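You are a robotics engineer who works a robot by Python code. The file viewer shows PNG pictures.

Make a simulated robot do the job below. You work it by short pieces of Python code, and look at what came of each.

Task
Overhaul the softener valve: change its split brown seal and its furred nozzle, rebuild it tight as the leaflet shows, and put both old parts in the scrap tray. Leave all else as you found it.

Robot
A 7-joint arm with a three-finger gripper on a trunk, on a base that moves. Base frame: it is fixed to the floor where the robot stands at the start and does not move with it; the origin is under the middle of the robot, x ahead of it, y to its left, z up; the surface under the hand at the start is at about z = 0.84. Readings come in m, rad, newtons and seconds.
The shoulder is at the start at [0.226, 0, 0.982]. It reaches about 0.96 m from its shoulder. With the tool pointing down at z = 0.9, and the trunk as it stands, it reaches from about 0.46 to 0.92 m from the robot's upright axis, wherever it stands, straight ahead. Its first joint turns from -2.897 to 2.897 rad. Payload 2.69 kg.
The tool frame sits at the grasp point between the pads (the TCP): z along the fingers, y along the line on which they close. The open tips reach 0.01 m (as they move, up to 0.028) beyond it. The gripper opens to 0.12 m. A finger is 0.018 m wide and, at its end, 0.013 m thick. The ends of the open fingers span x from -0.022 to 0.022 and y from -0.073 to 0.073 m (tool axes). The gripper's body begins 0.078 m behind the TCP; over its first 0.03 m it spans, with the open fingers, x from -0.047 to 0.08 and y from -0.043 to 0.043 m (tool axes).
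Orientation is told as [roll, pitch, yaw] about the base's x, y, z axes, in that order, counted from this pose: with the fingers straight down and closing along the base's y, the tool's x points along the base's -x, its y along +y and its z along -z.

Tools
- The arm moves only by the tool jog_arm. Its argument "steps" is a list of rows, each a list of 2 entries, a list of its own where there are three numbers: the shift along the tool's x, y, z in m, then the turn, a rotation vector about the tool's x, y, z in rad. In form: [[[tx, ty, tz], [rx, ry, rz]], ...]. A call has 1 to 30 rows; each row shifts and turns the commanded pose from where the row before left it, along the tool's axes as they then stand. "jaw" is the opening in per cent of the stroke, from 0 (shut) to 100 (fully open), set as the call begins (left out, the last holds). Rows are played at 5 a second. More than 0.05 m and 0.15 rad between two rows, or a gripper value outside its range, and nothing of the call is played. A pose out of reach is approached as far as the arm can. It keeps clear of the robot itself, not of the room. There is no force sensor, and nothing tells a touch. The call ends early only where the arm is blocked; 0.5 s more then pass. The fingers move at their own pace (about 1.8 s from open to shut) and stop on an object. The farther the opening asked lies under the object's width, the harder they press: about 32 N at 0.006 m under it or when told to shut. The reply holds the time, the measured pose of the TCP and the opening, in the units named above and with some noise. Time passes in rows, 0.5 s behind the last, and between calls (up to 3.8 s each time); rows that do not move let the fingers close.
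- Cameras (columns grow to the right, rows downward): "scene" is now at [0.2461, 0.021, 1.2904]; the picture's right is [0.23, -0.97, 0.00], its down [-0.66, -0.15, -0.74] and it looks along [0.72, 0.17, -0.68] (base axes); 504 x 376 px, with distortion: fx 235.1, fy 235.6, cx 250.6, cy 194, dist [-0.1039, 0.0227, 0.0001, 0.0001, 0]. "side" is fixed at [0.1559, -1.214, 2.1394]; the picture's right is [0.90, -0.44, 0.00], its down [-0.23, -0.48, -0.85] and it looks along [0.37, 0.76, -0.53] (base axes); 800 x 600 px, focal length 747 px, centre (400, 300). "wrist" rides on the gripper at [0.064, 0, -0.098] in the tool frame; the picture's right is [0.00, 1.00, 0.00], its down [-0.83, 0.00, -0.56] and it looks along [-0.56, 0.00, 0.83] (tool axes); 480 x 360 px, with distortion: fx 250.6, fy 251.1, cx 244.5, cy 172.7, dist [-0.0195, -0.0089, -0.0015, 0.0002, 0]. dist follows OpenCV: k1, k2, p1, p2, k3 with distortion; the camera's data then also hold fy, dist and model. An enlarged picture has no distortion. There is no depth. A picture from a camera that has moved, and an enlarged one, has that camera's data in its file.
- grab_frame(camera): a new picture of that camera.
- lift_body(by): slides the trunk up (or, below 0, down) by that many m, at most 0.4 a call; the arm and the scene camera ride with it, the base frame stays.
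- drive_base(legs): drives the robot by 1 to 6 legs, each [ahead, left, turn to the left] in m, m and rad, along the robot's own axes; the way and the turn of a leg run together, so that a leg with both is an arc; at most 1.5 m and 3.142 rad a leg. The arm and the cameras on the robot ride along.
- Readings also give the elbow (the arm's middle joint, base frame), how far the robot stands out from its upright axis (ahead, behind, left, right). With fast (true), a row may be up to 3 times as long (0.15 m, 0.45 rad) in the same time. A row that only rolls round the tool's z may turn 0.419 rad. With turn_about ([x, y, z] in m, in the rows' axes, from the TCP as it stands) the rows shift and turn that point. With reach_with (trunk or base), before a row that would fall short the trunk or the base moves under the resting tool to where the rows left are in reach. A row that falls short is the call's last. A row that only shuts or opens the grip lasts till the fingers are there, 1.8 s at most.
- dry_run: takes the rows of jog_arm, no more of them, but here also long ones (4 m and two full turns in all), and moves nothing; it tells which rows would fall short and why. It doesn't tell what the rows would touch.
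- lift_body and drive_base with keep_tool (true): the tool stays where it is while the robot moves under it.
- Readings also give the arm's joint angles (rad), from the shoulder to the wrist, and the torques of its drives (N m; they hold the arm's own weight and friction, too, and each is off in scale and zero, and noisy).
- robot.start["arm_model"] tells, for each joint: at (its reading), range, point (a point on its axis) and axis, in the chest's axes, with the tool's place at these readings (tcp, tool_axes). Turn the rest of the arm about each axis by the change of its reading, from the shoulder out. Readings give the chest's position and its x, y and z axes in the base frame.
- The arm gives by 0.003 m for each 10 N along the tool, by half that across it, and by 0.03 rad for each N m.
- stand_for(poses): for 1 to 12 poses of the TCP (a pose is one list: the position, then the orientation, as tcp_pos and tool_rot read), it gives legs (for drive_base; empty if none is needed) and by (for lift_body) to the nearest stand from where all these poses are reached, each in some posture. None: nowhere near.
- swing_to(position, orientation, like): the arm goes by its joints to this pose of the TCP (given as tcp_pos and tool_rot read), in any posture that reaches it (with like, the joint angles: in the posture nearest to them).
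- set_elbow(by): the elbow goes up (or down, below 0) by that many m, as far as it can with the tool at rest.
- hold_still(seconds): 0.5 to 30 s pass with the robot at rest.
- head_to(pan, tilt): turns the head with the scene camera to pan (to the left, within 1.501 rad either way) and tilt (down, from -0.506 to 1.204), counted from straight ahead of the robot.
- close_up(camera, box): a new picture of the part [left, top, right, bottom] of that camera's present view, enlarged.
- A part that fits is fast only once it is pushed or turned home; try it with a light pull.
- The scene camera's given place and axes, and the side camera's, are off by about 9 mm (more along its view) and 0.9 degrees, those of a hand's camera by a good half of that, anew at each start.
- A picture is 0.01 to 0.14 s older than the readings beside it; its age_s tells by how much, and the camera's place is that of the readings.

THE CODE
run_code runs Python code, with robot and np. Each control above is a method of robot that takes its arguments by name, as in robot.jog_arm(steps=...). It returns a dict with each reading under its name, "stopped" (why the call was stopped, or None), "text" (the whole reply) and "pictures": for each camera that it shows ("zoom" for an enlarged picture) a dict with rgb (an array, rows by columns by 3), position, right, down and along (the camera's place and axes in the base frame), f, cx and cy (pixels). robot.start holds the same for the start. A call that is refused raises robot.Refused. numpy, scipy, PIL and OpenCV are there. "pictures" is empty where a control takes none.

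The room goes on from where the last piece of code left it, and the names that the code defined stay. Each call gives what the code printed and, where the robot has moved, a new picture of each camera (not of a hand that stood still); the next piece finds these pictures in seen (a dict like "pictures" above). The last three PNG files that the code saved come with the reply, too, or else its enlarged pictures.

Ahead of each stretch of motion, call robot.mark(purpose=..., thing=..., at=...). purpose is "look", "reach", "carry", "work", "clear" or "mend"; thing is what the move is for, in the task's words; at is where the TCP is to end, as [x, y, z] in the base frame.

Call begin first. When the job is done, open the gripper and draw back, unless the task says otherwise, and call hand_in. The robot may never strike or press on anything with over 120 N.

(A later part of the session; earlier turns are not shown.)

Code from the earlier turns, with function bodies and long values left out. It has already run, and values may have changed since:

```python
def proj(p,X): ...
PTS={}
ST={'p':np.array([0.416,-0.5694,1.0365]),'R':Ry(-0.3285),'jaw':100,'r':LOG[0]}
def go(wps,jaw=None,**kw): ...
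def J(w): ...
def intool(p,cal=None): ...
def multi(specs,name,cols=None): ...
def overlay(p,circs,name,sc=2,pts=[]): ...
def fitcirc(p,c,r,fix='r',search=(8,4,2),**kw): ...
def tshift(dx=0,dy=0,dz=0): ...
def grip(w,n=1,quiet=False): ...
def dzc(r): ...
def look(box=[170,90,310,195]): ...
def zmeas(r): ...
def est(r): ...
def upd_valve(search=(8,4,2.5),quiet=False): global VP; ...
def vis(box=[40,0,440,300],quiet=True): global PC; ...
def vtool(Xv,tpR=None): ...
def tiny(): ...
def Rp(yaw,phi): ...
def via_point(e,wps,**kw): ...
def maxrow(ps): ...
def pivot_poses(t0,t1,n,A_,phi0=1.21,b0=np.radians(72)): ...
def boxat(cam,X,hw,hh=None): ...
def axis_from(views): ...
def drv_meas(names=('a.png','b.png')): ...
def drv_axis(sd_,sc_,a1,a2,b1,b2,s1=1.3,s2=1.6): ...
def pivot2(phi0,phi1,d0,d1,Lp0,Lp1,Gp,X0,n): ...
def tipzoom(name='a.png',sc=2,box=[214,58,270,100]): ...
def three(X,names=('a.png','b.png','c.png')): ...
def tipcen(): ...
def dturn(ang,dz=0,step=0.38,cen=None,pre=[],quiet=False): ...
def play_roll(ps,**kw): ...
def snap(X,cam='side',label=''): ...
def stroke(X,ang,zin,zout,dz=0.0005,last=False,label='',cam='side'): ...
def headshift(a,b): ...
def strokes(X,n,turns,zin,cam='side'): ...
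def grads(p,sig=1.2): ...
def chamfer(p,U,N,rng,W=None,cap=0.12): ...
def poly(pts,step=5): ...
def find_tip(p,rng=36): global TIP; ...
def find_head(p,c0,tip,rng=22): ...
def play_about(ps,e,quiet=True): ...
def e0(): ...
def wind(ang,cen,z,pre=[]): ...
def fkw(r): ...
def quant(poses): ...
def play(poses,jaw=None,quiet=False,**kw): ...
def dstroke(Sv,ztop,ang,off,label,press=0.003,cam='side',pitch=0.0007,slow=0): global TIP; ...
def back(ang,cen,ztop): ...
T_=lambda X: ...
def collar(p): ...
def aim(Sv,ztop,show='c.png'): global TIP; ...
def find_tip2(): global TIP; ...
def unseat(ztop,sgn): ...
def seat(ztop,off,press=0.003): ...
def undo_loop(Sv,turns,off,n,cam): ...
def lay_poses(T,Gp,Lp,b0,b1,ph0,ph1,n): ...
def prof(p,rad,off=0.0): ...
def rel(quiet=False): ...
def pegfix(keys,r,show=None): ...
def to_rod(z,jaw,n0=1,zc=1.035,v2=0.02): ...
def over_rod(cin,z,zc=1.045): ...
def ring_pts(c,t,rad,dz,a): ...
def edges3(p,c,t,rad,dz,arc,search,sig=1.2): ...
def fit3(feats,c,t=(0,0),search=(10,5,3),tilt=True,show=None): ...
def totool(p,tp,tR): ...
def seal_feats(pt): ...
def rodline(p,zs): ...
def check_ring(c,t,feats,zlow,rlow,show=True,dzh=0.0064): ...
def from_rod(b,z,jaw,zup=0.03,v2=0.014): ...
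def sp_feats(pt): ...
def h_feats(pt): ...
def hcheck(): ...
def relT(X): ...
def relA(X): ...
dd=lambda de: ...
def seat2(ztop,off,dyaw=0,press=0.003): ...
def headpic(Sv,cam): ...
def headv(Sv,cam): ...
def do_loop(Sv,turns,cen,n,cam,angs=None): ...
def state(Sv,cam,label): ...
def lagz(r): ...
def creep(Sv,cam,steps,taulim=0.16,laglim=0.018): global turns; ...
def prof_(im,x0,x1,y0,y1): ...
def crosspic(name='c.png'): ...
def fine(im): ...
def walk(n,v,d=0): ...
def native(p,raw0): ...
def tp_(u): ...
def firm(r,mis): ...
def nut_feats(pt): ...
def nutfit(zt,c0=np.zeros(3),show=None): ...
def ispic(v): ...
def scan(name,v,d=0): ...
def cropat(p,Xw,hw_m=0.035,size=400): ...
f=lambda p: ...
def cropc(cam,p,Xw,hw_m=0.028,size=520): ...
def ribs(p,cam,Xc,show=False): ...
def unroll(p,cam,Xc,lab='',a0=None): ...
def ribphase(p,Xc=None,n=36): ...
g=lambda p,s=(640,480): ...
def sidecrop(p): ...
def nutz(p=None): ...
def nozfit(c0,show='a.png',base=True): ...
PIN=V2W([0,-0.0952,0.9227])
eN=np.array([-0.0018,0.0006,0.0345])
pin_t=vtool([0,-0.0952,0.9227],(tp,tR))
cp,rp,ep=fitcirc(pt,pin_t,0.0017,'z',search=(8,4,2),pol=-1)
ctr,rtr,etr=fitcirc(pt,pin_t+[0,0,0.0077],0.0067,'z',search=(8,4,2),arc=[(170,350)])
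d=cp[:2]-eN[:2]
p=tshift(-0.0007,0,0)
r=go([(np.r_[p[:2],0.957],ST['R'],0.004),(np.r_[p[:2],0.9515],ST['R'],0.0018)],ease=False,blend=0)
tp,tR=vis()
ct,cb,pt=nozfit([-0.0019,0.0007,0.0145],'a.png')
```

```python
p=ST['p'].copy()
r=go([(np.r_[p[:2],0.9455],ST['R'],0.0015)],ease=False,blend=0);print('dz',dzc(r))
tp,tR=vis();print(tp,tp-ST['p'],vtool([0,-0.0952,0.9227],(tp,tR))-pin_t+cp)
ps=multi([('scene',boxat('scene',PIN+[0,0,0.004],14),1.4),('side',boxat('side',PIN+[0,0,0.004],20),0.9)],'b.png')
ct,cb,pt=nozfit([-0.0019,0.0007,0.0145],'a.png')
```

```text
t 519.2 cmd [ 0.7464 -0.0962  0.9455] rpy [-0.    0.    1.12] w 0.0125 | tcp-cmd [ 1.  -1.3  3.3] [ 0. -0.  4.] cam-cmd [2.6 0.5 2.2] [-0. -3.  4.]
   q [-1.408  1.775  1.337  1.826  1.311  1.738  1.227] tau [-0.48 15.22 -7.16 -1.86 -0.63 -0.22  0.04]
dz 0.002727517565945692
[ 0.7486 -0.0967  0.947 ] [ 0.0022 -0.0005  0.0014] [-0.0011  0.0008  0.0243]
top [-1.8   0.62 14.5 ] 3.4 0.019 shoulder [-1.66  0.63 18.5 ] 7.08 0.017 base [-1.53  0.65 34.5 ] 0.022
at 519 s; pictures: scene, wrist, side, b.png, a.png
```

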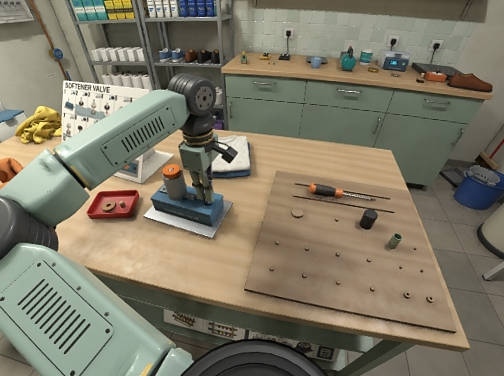

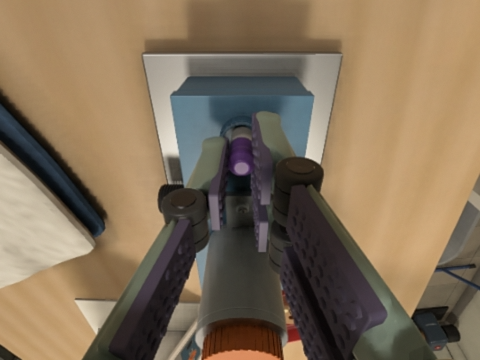

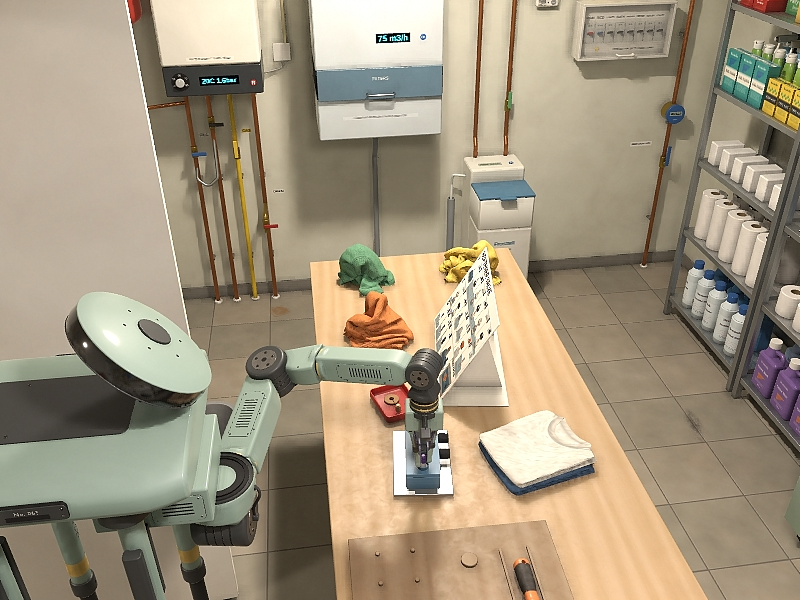

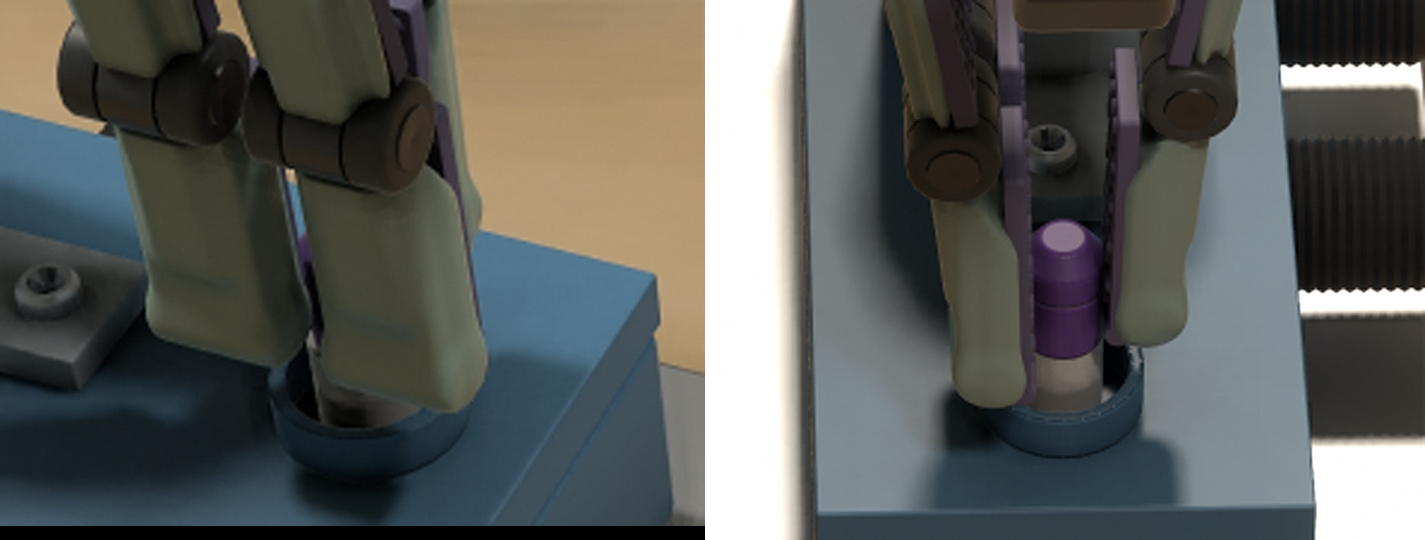

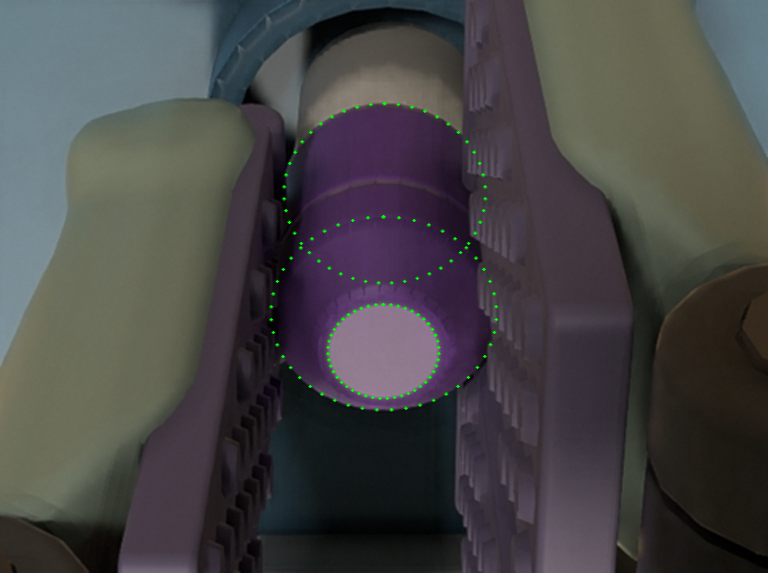

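```python
r=go([(np.r_[p[:2],0.9415],ST['R'],0.002)],ease=False,blend=0);print('dz',dzc(r),zmeas(r))
robot.mark(purpose='clear',thing='new nozzle',at=[0.7464,-0.0962,0.985])
r=play([(np.r_[p[:2],0.944],ST['R']),(np.r_[p[:2],0.9465],ST['R'])],quiet=True)
r=grip(0.032,1)
tp,tR=vis();print(tp,tp-ST['p']);upd_valve()
ps=multi([('scene',boxat('scene',PIN+[0,0,0.004],14),1.4),('side',boxat('side',PIN+[0,0,0.004],20),0.9)],'b.png')
ct,cb,pt=nozfit([-0.0019,0.0007,0.0135],'a.png')
```

```text
t 520.1 cmd [ 0.7464 -0.0962  0.9415] rpy [-0.    0.    1.12] w 0.0125 | tcp-cmd [ 0.5 -1.1  7.2] [-3. -6.  4.] cam-cmd [3.8 1.5 7.1] [-3. -8.  4.]
   q [-1.414  1.773  1.335  1.831  1.314  1.733  1.227] tau [ 0.53 12.7  -4.26 -0.84 -0.7  -0.06  0.02]
dz 0.007119977525328558 0.9486685399299065
t 521.5 cmd [ 0.7464 -0.0962  0.9465] rpy [-0.    0.    1.12] w 0.0324 | tcp-cmd [2.5 0.  0.4] [-2. -4.  4.] cam-cmd [ 2.1 -0.3 -0.3] [-2. -3.  2.]
   q [-1.412  1.773  1.337  1.827  1.311  1.737  1.227] tau [-0.5  17.26 -8.94 -2.14 -0.27 -0.06  0.01]
[ 0.748  -0.0965  0.9459] [ 0.0016 -0.0003 -0.0006]
valve [ 0.7891 -0.0097 -0.4417] moved [ 0.  -0.1 -0.4] 102 0.41
top [-1.96  0.46 13.5 ] 3.4 0.007 shoulder [-1.79  0.48 17.5 ] 7.15 0.015 base [-1.76  0.48 33.5 ] 0.017
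at 522 s; pictures: scene, wrist, side, b.png, a.png
```

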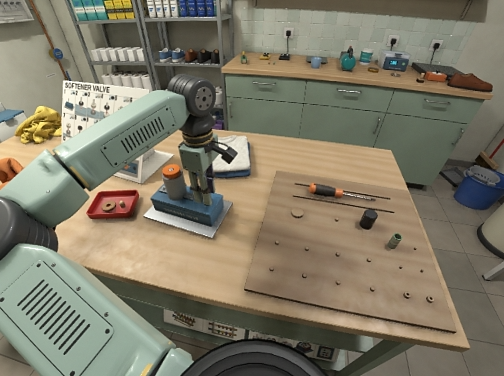

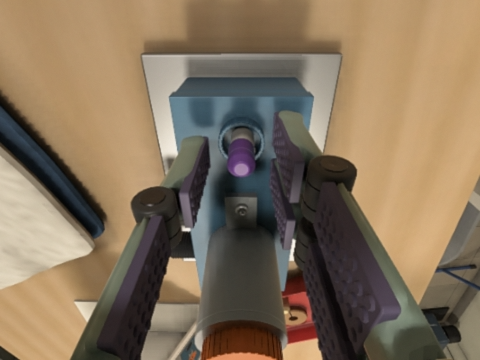

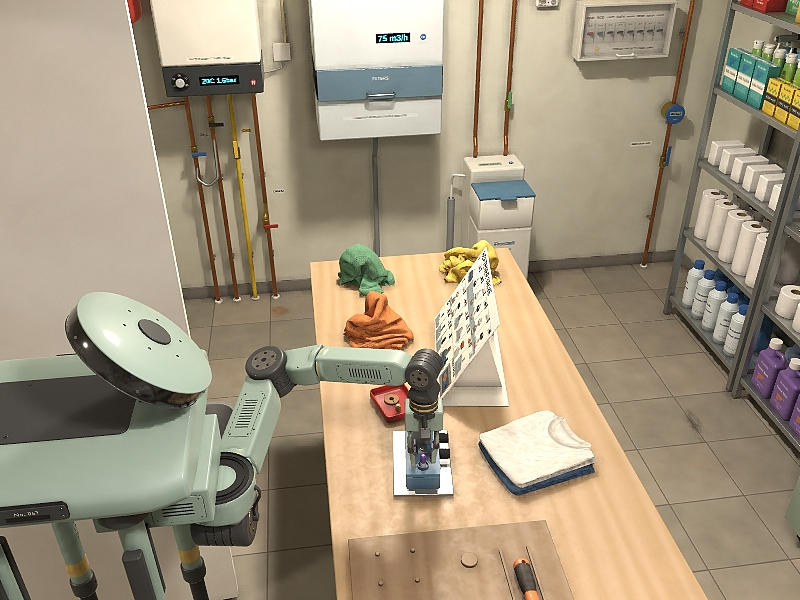

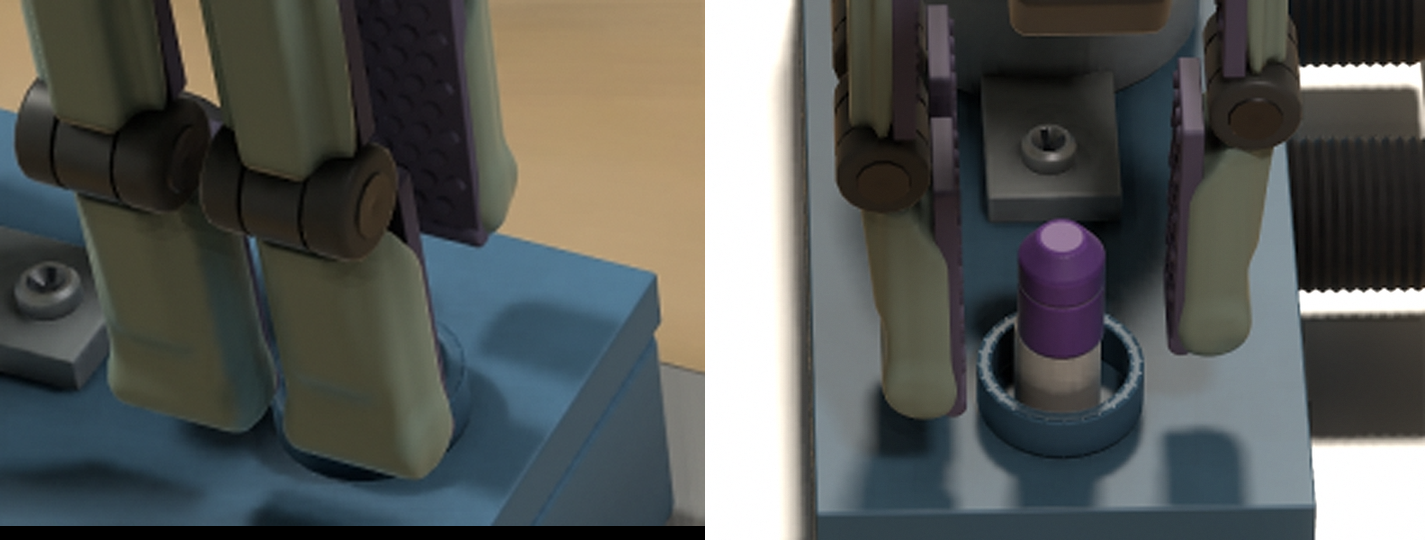

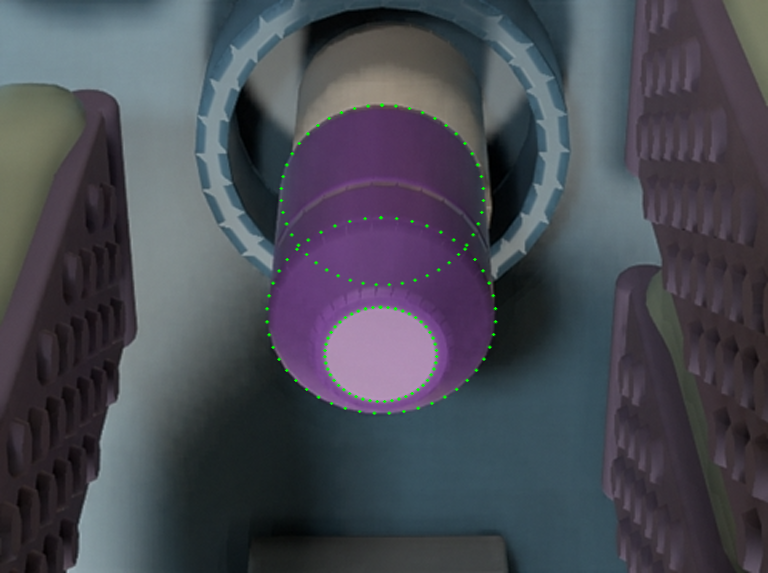

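```python
R=ST['R'].copy();S0=PTS['scr'];p=ST['p'].copy()
robot.mark(purpose='reach',thing='screen',at=[S0[0],S0[1],0.8925])
r=go([(np.r_[p[:2],0.985],R,0.02),(np.r_[S0[0]+0.012,S0[1]+0.05,0.97],R),(np.r_[S0[0]-0.003,S0[1],0.93],R,0.025)],blend=0.015,jaw=J(0.036))
pe,Re=est(r);c=Re.T@(np.r_[S0[:2],0.8852]-pe);print(c)
def scrfit(c0,show='a.png'):
    p0=intool(robot.grab_frame(camera='wrist')['pictures']['wrist']);u=proj(p0,np.array(c0)+[0,0,0.015])[0]
    pt=intool(look([float(u[0]-60),float(u[1]-45),float(u[0]+60),float(u[1]+45)]))
    # green top ring gives the first guess
    ct,rt,et=fitcirc(pt,np.array(c0),0.0105,'z',search=(14,8,4,2),arc=[(110,250)])
    ci,ri,ei=fitcirc(pt,ct,0.008,'z',search=(8,4,2))
    cb,rb,eb=fitcirc(pt,ci+[0,0,0.038],0.0105,'zr',search=(10,5,3),arc=[(-60,60)])
    print('top outer',np.round(ct*1000,2),round(rt*1000,2),et,'inner',np.round(ci*1000,2),round(ri*1000,2),ei,'base',np.round(cb*1000,2),eb)
    if show: overlay(pt,[(cb,0.0105),(ct,rt),(ci,ri)],show,1.6)
    return ci,cb,pt
ci,cb,pt=scrfit(c)
multi([('scene',boxat('scene',S0+[0,0,0.02],21),1.4),('side',boxat('side',PIN,20),0.9)],'b.png');
```

```text
t 525.1 cmd [ 0.5919 -0.5561  0.93  ] rpy [-0.    0.    1.12] w 0.0364 | tcp-cmd [ 3.8 -0.8  2.1] [ 0. -2.  4.] cam-cmd [ 4.1 -1.6  3.4] [-0.  2.  4.]
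   q [-0.33   1.927  1.525  1.717  1.213  1.562  0.295] tau [-1.15 18.66 -9.07 -3.08 -0.16 -0.22 -0.02]
[-0.0006  0.0014  0.0475]
top outer [ 0.12  1.61 47.52] 10.07 0.063 inner [-1.36  2.65 47.52] 8.36 0.034 base [-0.88  2.59 85.52] 0.039
at 525 s; pictures: scene, wrist, side, a.png, b.png
```

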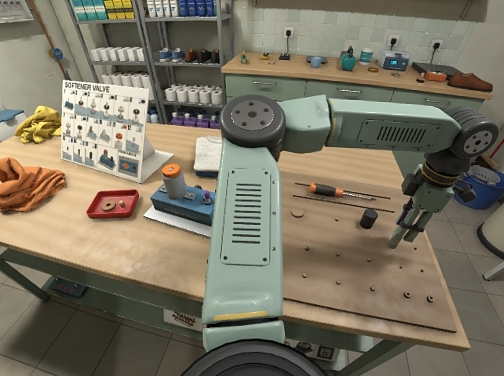

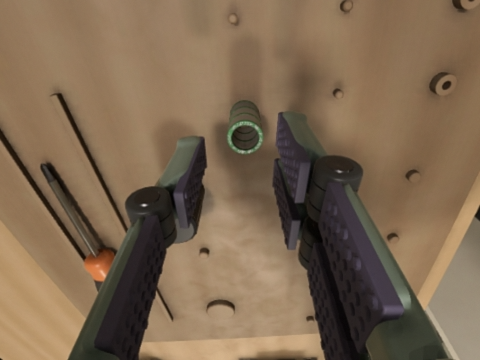

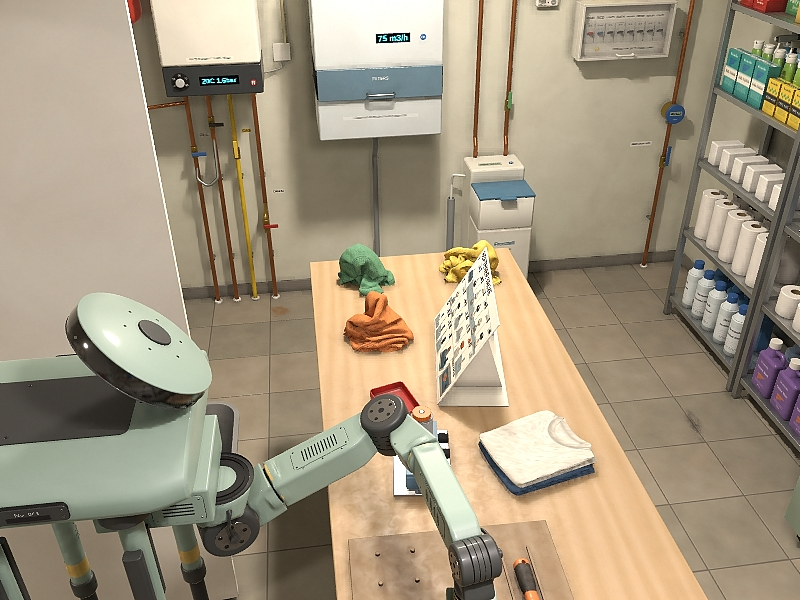

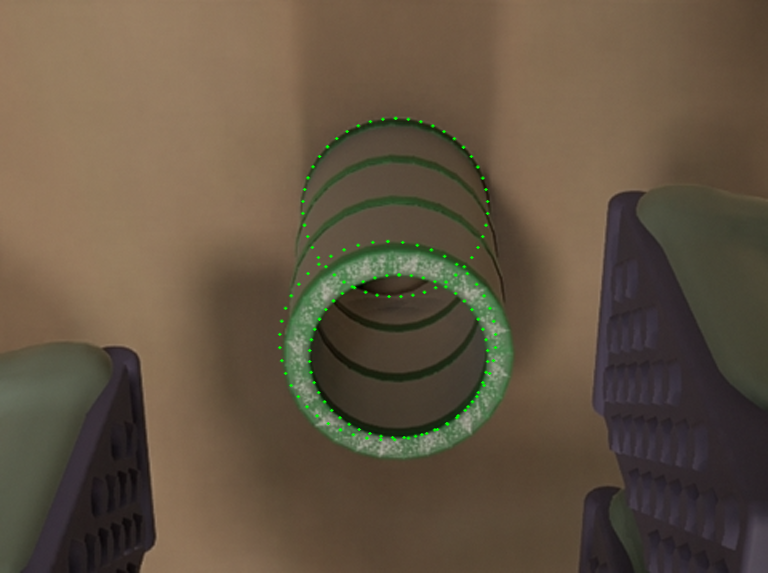

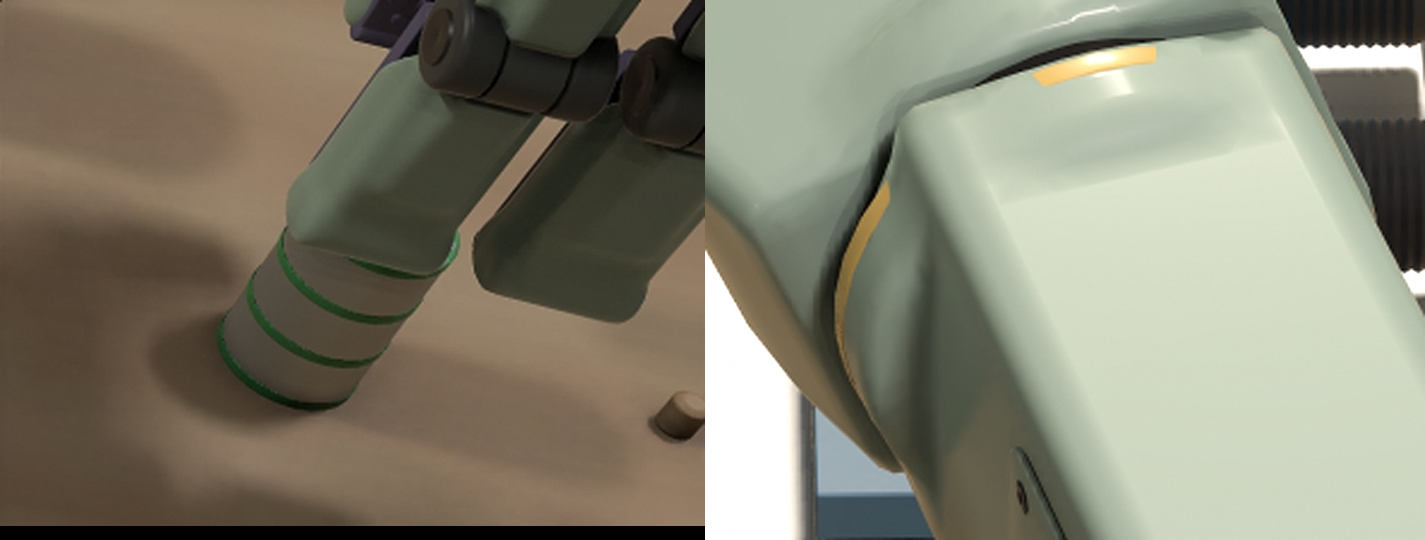

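```python
p=tshift(0.0,0.002,0)
r=go([(np.r_[p[:2],0.918],ST['R'],0.012),(np.r_[p[:2],0.891],ST['R'],0.012)],jaw=J(0.032))
pe,Re=est(r);ci,cb,pt=scrfit([-0.0012,0.0006,pe[2]-0.8852]);print(pe)
```

```text
t 526.6 cmd [ 0.5901 -0.5553  0.891 ] rpy [-0.    0.    1.12] w 0.0324 | tcp-cmd [ 3.9 -0.3  2. ] [-2. -4.  4.] cam-cmd [ 4.4 -1.5  0. ] [-2. -0.  6.]
   q [-0.333  1.881  1.578  1.763  1.269  1.504  0.272] tau [-0.21 17.87 -8.39 -3.27 -0.24 -0.1   0.  ]
top outer [-0.91 -0.    6.78] 10.36 0.025 inner [-0.9   0.    6.78] 8.28 0.028 base [-0.62  0.03 44.78] 0.011
[ 0.5943 -0.5562  0.892 ]
at 527 s; pictures: scene, wrist, side, a.png
```

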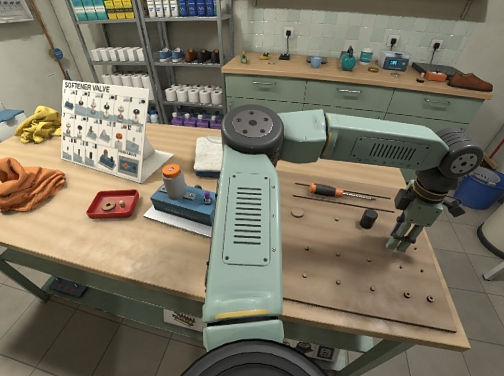

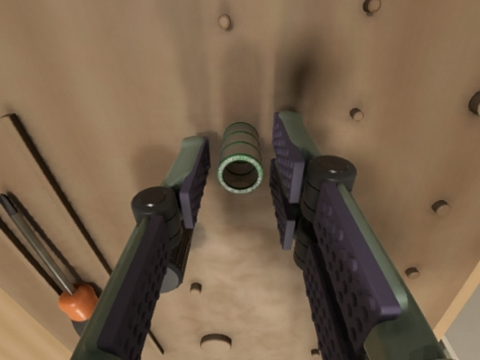

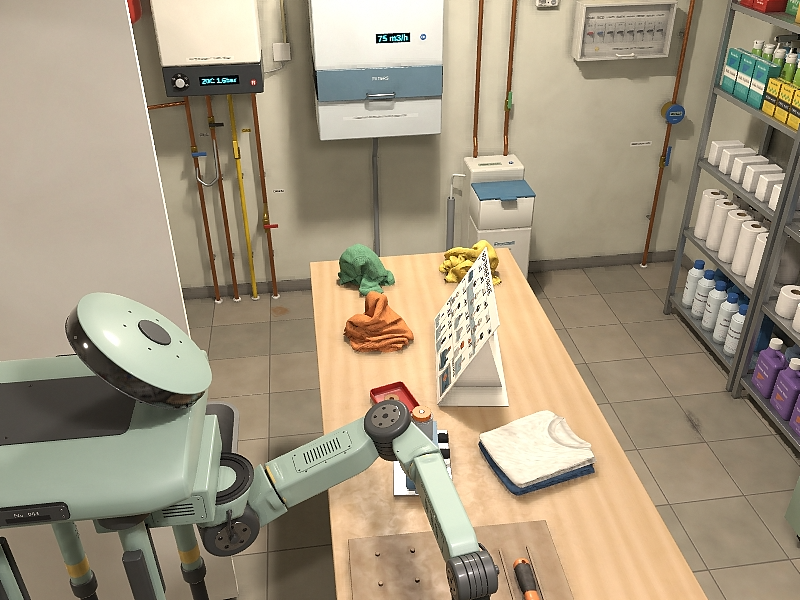

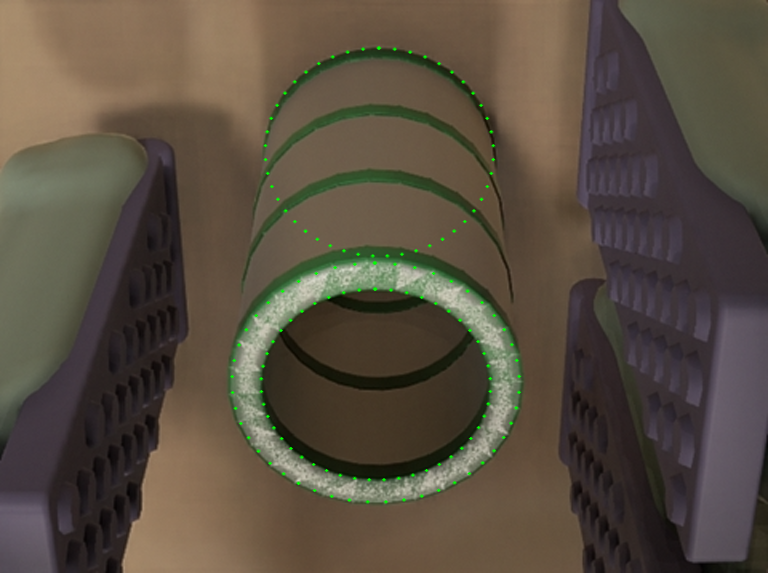

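```python
p=tshift(0.0003,-0.0004,0);R=ST['R'].copy()
r=play([(p,R)]*2,jaw=J(0.016));r=grip(0.016,1);zg=zmeas(r)
ci,cb,pt=scrfit([-0.0013,0.0005,0.0068],'b.png')
eS=np.array([cb[0],cb[1],0.0448])
tgt=PIN-R@np.r_[eS[:2]+[0.0005,-0.0003],0]-[0.0020,-0.0003,0];tgt[2]=0.995
robot.mark(purpose='carry',thing='screen',at=[tgt[0],tgt[1],0.943])
r=go([(np.r_[p[:2],0.915],R,0.012),(np.r_[p[0]+0.01,p[1]+0.03,0.975],R,0.04),(np.r_[tgt[0]-0.008,tgt[1]-0.03,1.005],R),(tgt,R,0.02)],blend=0.02)
tp,tR=vis();pin_t=vtool([0,-0.0952,0.9227],(tp,tR));print(tp,tp-ST['p'],pin_t)
ci,cb,pt=scrfit([-0.0013,0.0005,0.0068],'a.png')
multi([('scene',boxat('scene',PIN+[0,0,0.012],21),1.4),('side',boxat('side',PIN+[0,0,0.012],30),0.9)],'c.png');
```

```text
t 527.5 cmd [ 0.5904 -0.5558  0.891 ] rpy [-0.    0.    1.12] w 0.0192 | tcp-cmd [3.6 0.2 2. ] [-2. -4.  4.] cam-cmd [ 4.2 -1.1 -0.1] [-3. -0.  6.]
   q [-0.333  1.881  1.578  1.761  1.269  1.503  0.272] tau [-0.21 17.99 -8.98 -3.15 -0.29 -0.14 -0.06]
t 527.8 cmd [ 0.5904 -0.5558  0.891 ] rpy [-0.    0.    1.12] w 0.0192 | tcp-cmd [3.7 0.2 2. ] [-2. -4.  4.] cam-cmd [ 4.2 -1.1 -0.1] [-3. -0.  6.]
   q [-0.333  1.881  1.578  1.761  1.269  1.503  0.272] tau [-0.15 18.03 -8.88 -3.3  -0.26 -0.06  0.02]
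top outer [-0.99  0.8   6.8 ] 10.48 0.037 inner [-1.07  0.78  6.8 ] 8.33 0.033 base [-0.7   0.82 44.8 ] 0.032
t 531.5 cmd [ 0.7468 -0.0959  0.995 ] rpy [-0.    0.    1.12] w 0.0192 | tcp-cmd [2.5 1.6 0.3] [-2. -4.  4.] cam-cmd [ 2.5 -1.1  1.7] [-1. -0.  4.]
   q [-1.401  1.855  1.286  1.763  1.229  1.782  1.251] tau [-1.   16.65 -8.87 -2.67 -0.23 -0.15 -0.09]
[ 0.7484 -0.0964  0.9954] [ 0.0016 -0.0006  0.0003] [-0.0007  0.0003  0.0727]
top outer [-1.15  0.86  6.8 ] 10.42 0.03 inner [-1.06  0.84  6.8 ] 8.31 0.031 base [-0.75  0.93 44.8 ] 0.055
at 531 s; pictures: scene, wrist, side, b.png, a.png, c.png
```

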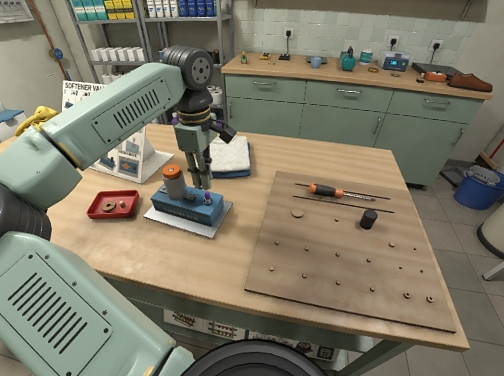

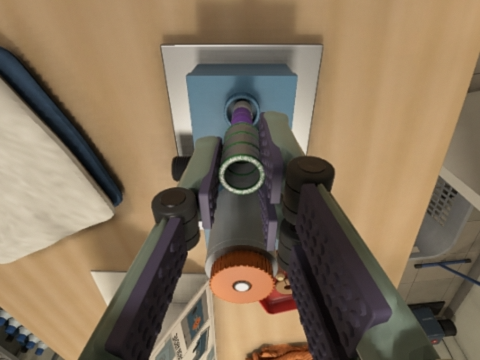

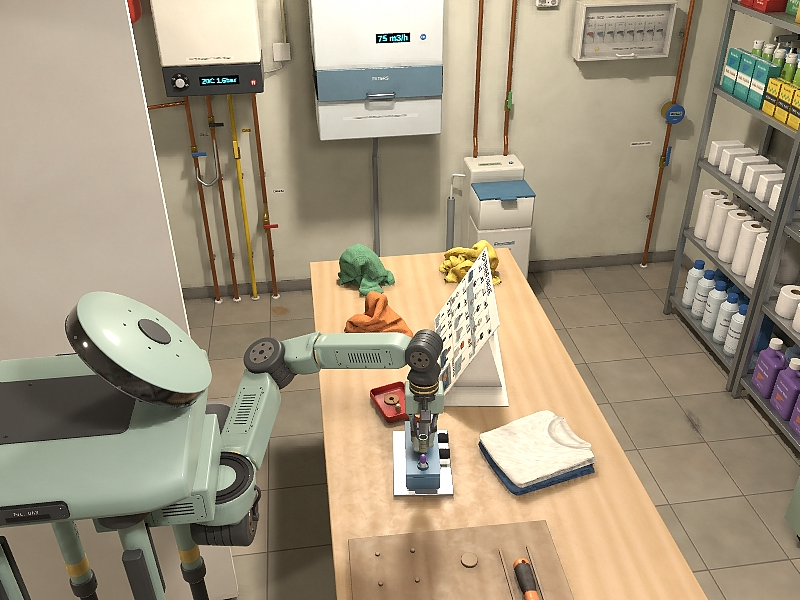

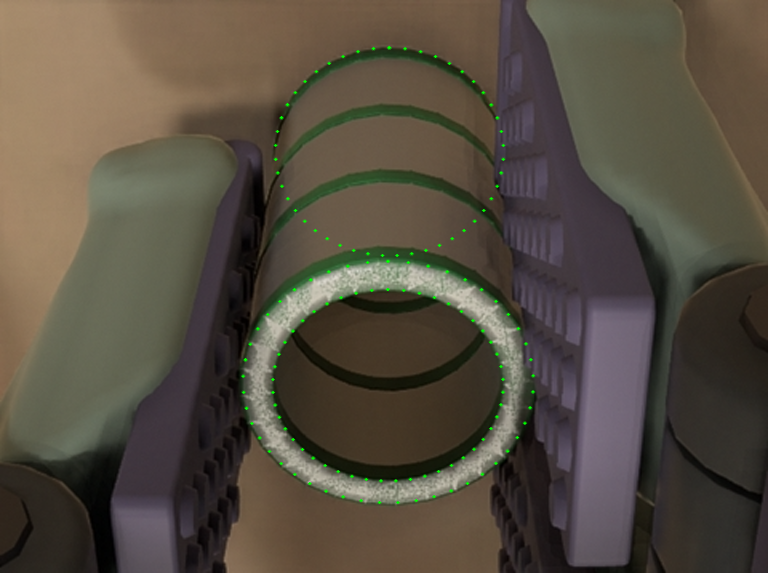

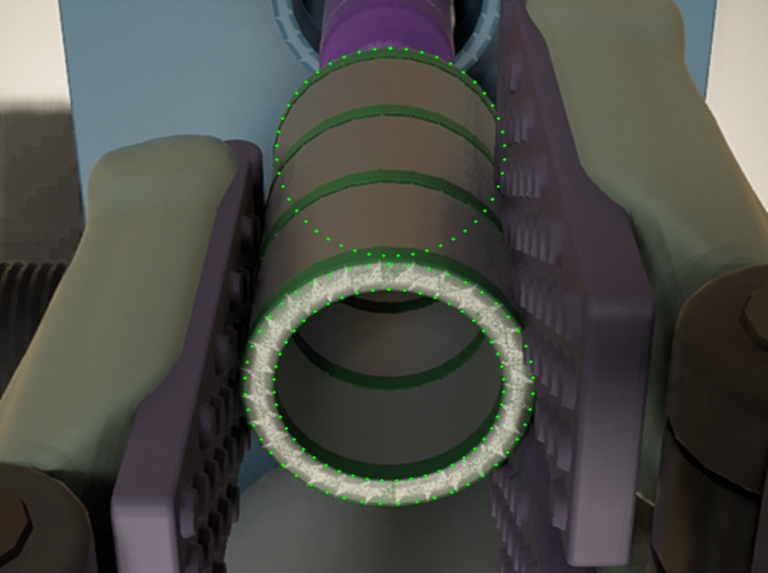

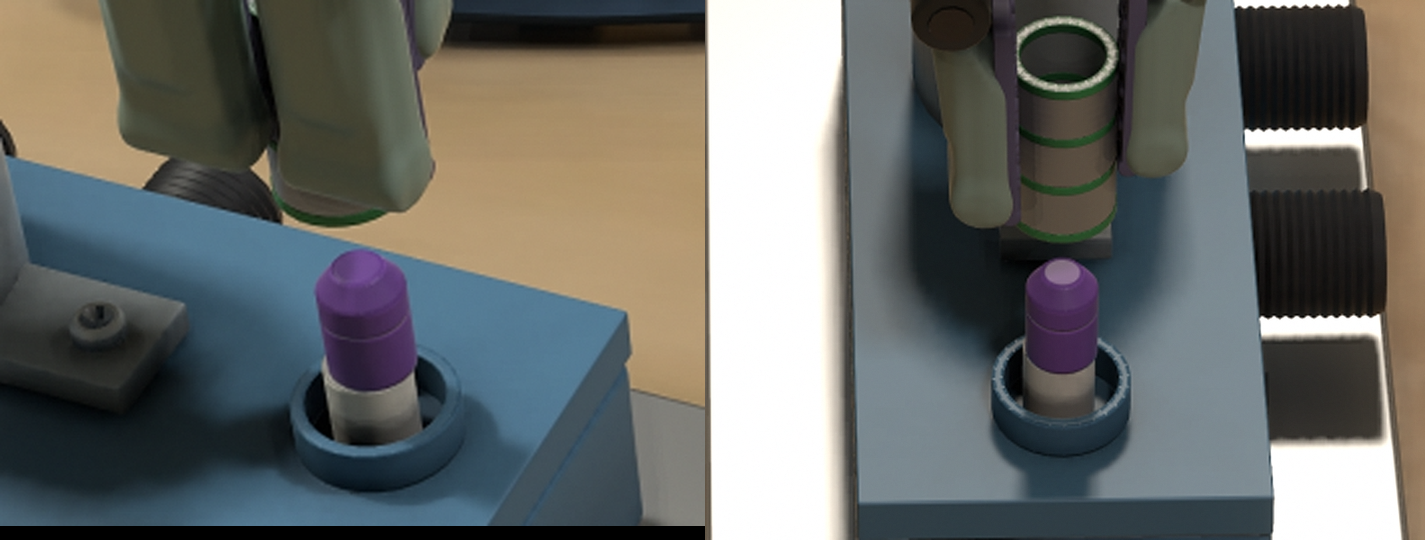

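```python
p=tshift(-0.0003,-0.0004,0)
r=go([(np.r_[p[:2],0.984],ST['R'],0.008),(np.r_[p[:2],0.974],ST['R'],0.004),(np.r_[p[:2],0.9545],ST['R'],0.005)],ease=False);print(dzc(r))
tp,tR=vis();pin_t=vtool([0,-0.0952,0.9065],(tp,tR));print(tp,tp-ST['p'],pin_t)
ci,cb,pt=scrfit([-0.0013,0.0005,0.0068],None)
p0=intool(robot.grab_frame(camera='wrist')['pictures']['wrist']);u=proj(p0,pin_t)[0]
pb=intool(look([float(u[0]-40),float(u[1]-36),float(u[0]+40),float(u[1]+24)]))
cbo,rbo,ebo=fitcirc(pb,pin_t,0.0133,'z',search=(8,4,2),arc=[(-75,50)]);print('boss',cbo,rbo,ebo)
overlay(pb,[(cbo,rbo),(cb,0.0105)],'a.png',1.6)
ps=multi([('scene',boxat('scene',PIN+[0,0,-0.008],14),1.4),('side',boxat('side',PIN+[0,0,-0.004],20),0.9)],'b.png')
```

```text
t 533.6 cmd [ 0.7471 -0.0958  0.9545] rpy [-0.    0.    1.12] w 0.0192 | tcp-cmd [ 1.5  0.6 -0.5] [-2. -4.  4.] cam-cmd [2.8 1.8 0.6] [-1. -0.  5.]
   q [-1.415  1.801  1.34   1.817  1.286  1.728  1.237] tau [-0.13 16.96 -9.37 -2.59 -0.29 -0.09 -0.1 ]
9.953466569512237e-06
[ 0.7487 -0.0961  0.9538] [ 0.0015 -0.0003 -0.0007] [-0.0003  0.0004  0.0473]
top outer [-1.36  0.8   6.8 ] 10.33 0.053 inner [-1.08  0.84  6.8 ] 8.29 0.034 base [-0.59  0.85 44.8 ] 0.05
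boss [-0.0007  0.0006  0.0473] 0.013473341168445663 0.025
at 534 s; pictures: scene, wrist, side, a.png, b.png
```

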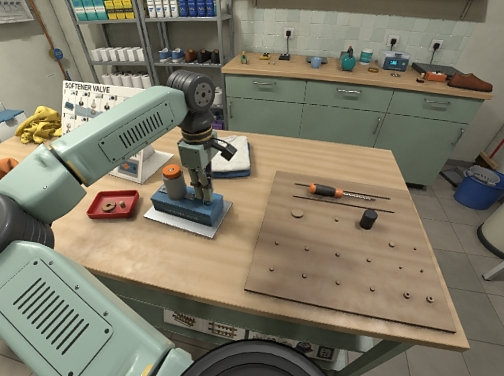

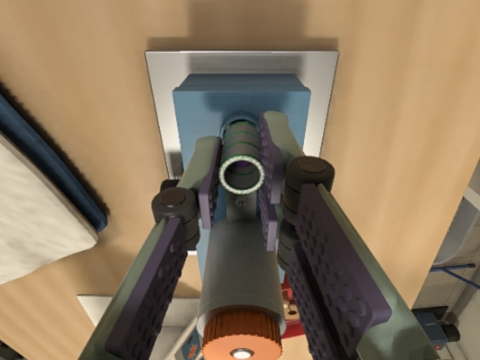

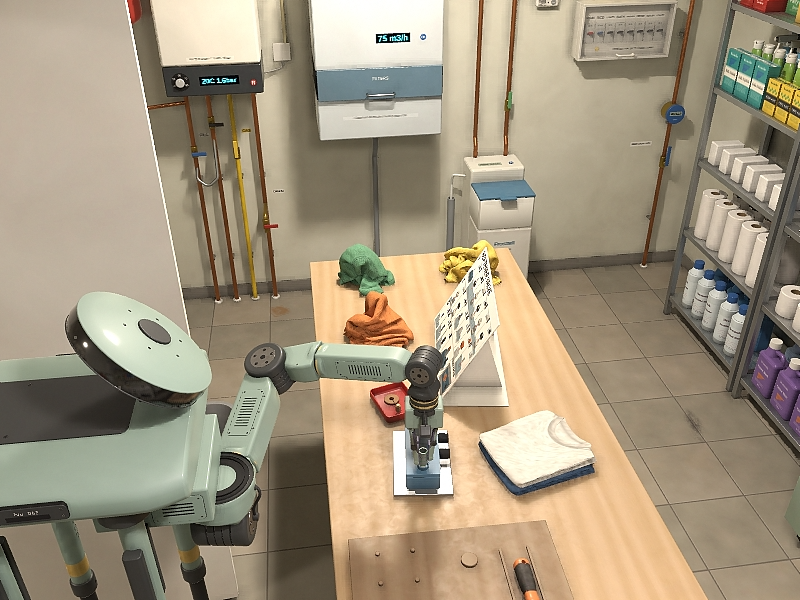

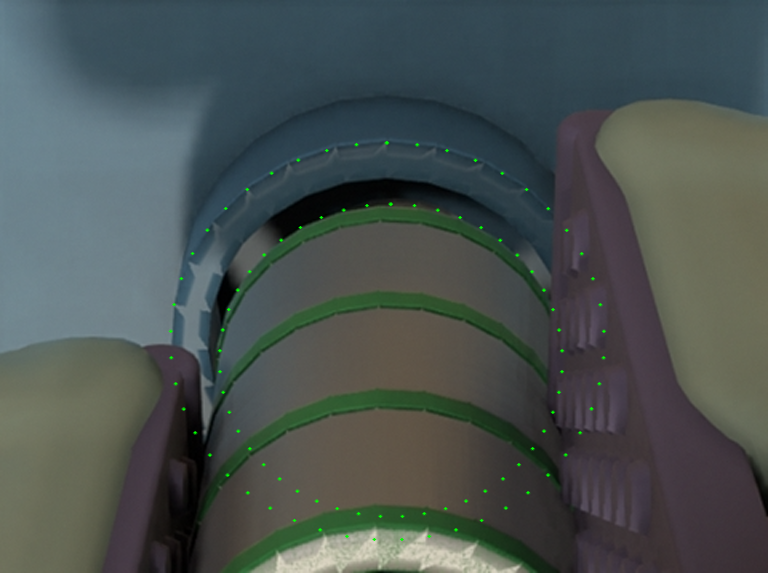

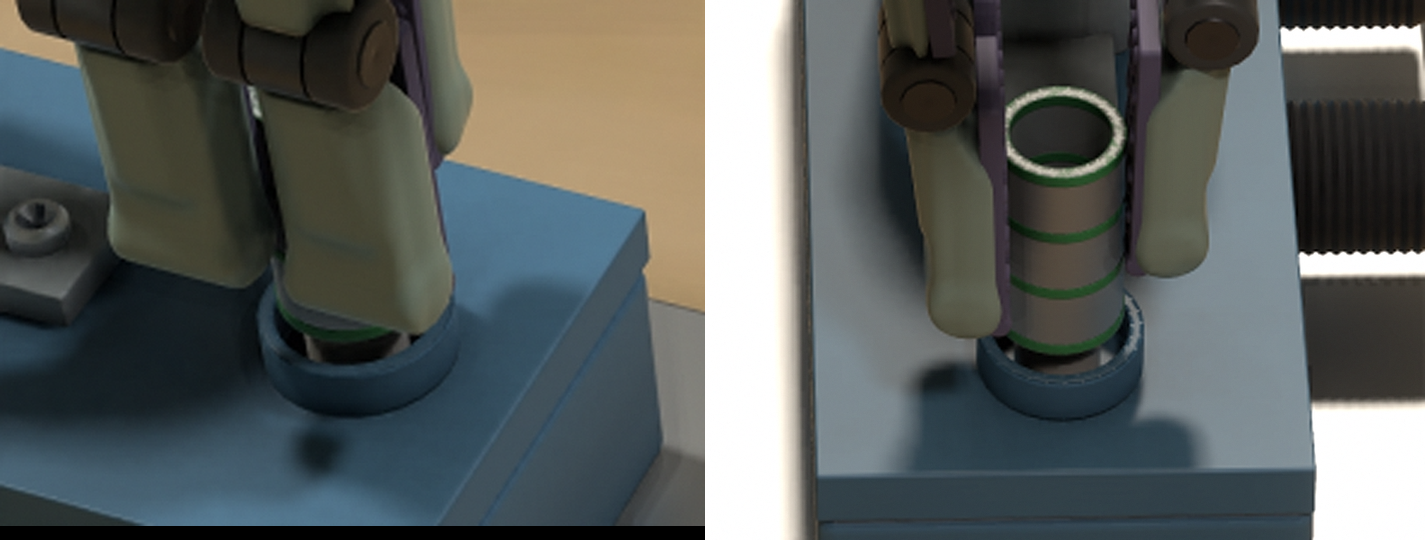

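```python
robot.mark(purpose='work',thing='screen',at=[0.747,-0.096,0.943])
p=tshift(-0.0001,-0.0002,0)
r=go([(np.r_[p[:2],0.9465],ST['R'],0.002)],ease=False);dz=dzc(r);print(dz)
if dz<0.0022:
    r=go([(np.r_[p[:2],0.939],ST['R'],0.0019)],ease=False);print(dzc(r),zmeas(r))
tp,tR=vis();pin_t=vtool([0,-0.0952,0.9065],(tp,tR));print(tp,tp-ST['p'],pin_t)
ci,cb,pt=scrfit([-0.0013,0.0005,0.0068],'a.png')
ps=multi([('scene',boxat('scene',PIN+[0,0,-0.008],14),1.4),('side',boxat('side',PIN+[0,0,-0.004],20),0.9)],'b.png')
```

```text
t 534.9 cmd [ 0.7473 -0.0959  0.9465] rpy [-0.    0.    1.12] w 0.0192 | tcp-cmd [ 1.7  0.4 -0.4] [-2. -4.  4.] cam-cmd [4.1 0.4 1. ] [-2. -4.  3.]
   q [-1.414  1.792  1.353  1.824  1.299  1.719  1.234] tau [ 0.   17.22 -8.73 -1.99 -0.25 -0.17 -0.06]
0.0002837885327684475
t 535.9 cmd [ 0.7473 -0.0959  0.939 ] rpy [-0.    0.    1.12] w 0.0192 | tcp-cmd [ 2.5 -1.   3.9] [-1. -5.  4.] cam-cmd [ 1.7 -0.1  3.5] [-2. -3.  4.]
   q [-1.414  1.785  1.36   1.829  1.307  1.712  1.232] tau [-0.23 14.78 -6.45 -1.41 -0.26 -0.15 -0.08]
0.003685863044613602 0.9427344153717498
[ 0.7492 -0.0968  0.9417] [ 0.0019 -0.0009  0.0026] [-0.0006  0.0013  0.0352]
top outer [-1.38  0.75  6.8 ] 10.34 0.04 inner [-1.09  0.84  6.8 ] 8.3 0.029 base [-1.51  1.48 44.8 ] 0.15
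at 536 s; pictures: scene, wrist, side, a.png, b.png
```

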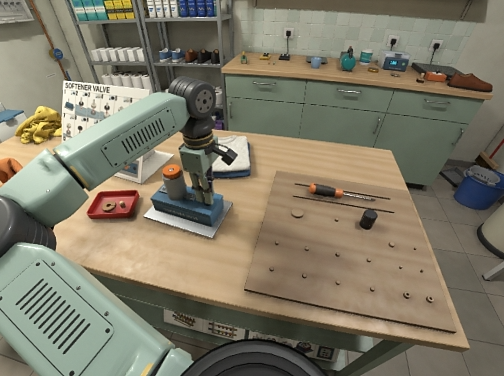

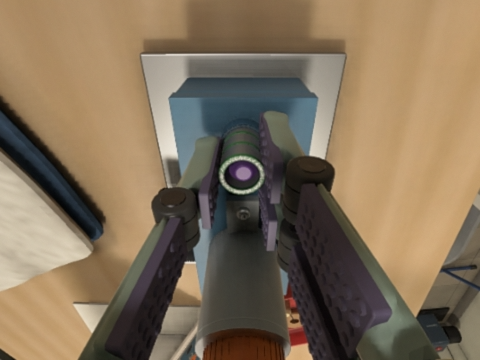

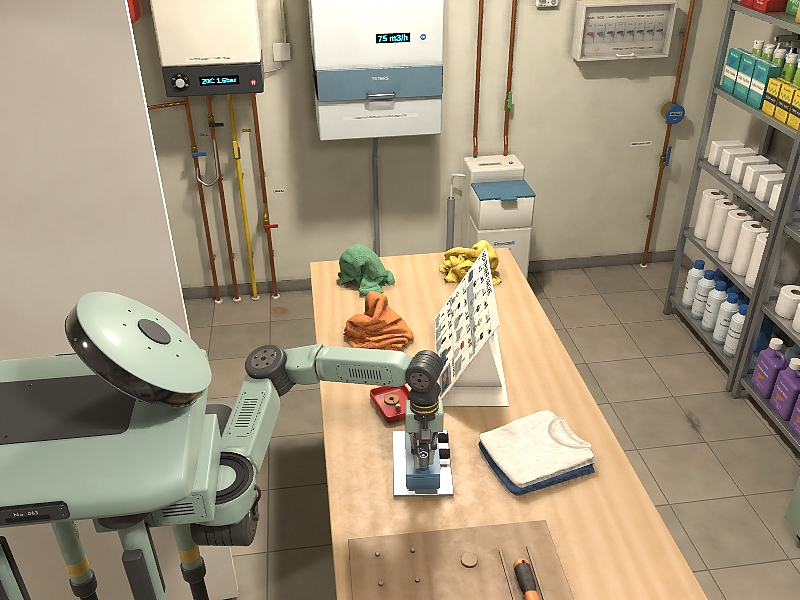

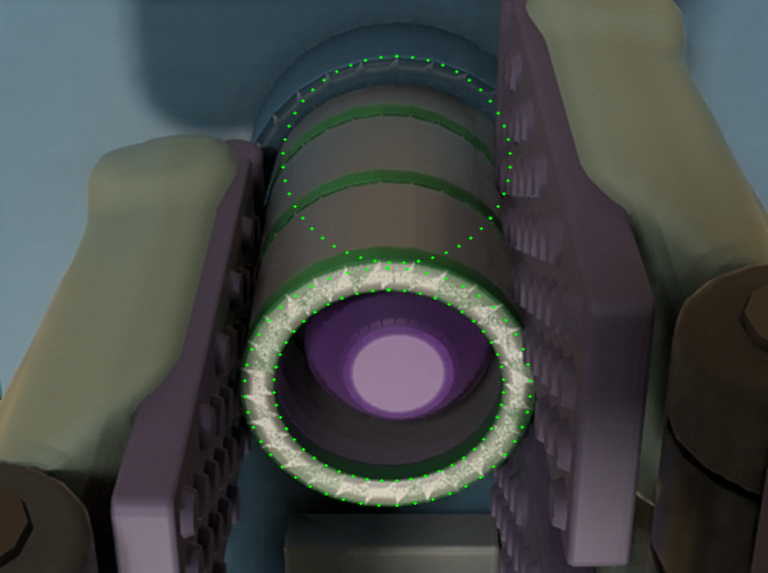

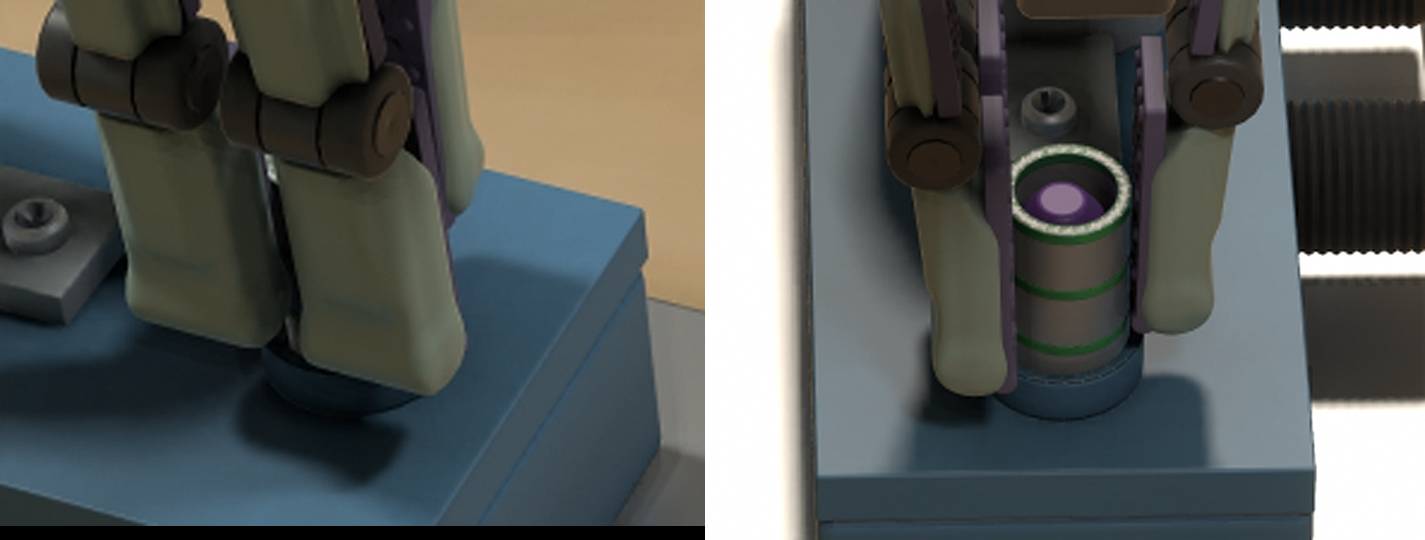

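```python
p=tshift(0.0,0.0008,0)
r=go([(np.r_[p[:2],0.9438],ST['R'],0.004),(np.r_[p[:2],0.937],ST['R'],0.0025)],ease=False,blend=0);print(dzc(r),zmeas(r))
robot.mark(purpose='clear',thing='screen',at=[p[0],p[1],0.99])
r=play([(np.r_[p[:2],0.940],ST['R']),(np.r_[p[:2],0.942],ST['R'])],quiet=True)
r=grip(0.044,1)
tp,tR=vis();pin_t=vtool([0,-0.0952,0.9065],(tp,tR));print(tp,tp-ST['p'],pin_t)
ci,cb,pt=scrfit([-0.0013,0.0005,0.0062],'a.png')
ps=multi([('scene',boxat('scene',PIN+[0,0,-0.008],14),1.4),('side',boxat('side',PIN+[0,0,-0.004],20),0.9)],'b.png')
```

```text
t 537.1 cmd [ 0.7467 -0.0956  0.937 ] rpy [-0.    0.    1.12] w 0.0192 | tcp-cmd [ 1.6 -0.3  5. ] [-1. -5.  4.] cam-cmd [2.7 0.6 5. ] [-1. -3.  5.]
   q [-1.417  1.784  1.36   1.834  1.307  1.71   1.23 ] tau [-0.29 14.57 -5.69 -1.3  -0.24 -0.22 -0.09]
0.004975104366196081 0.9420236480600384
t 538.6 cmd [ 0.7467 -0.0956  0.942 ] rpy [-0.    0.    1.12] w 0.0437 | tcp-cmd [2.5 1.7 0.9] [-2. -4.  4.] cam-cmd [3.  0.3 1.3] [-0. -3.  3.]
   q [-1.417  1.787  1.36   1.831  1.306  1.712  1.232] tau [-0.13 17.41 -9.17 -2.32 -0.33 -0.1  -0.03]
[ 0.7482 -0.0959  0.9419] [ 0.0016 -0.0003 -0.0001] [-0.0002  0.      0.0354]
top outer [-0.83  0.56  6.2 ] 10.56 0.034 inner [-0.87  0.64  6.2 ] 8.22 0.029 base [-1.48  1.71 44.2 ] 0.16
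at 539 s; pictures: scene, wrist, side, a.png, b.png
```

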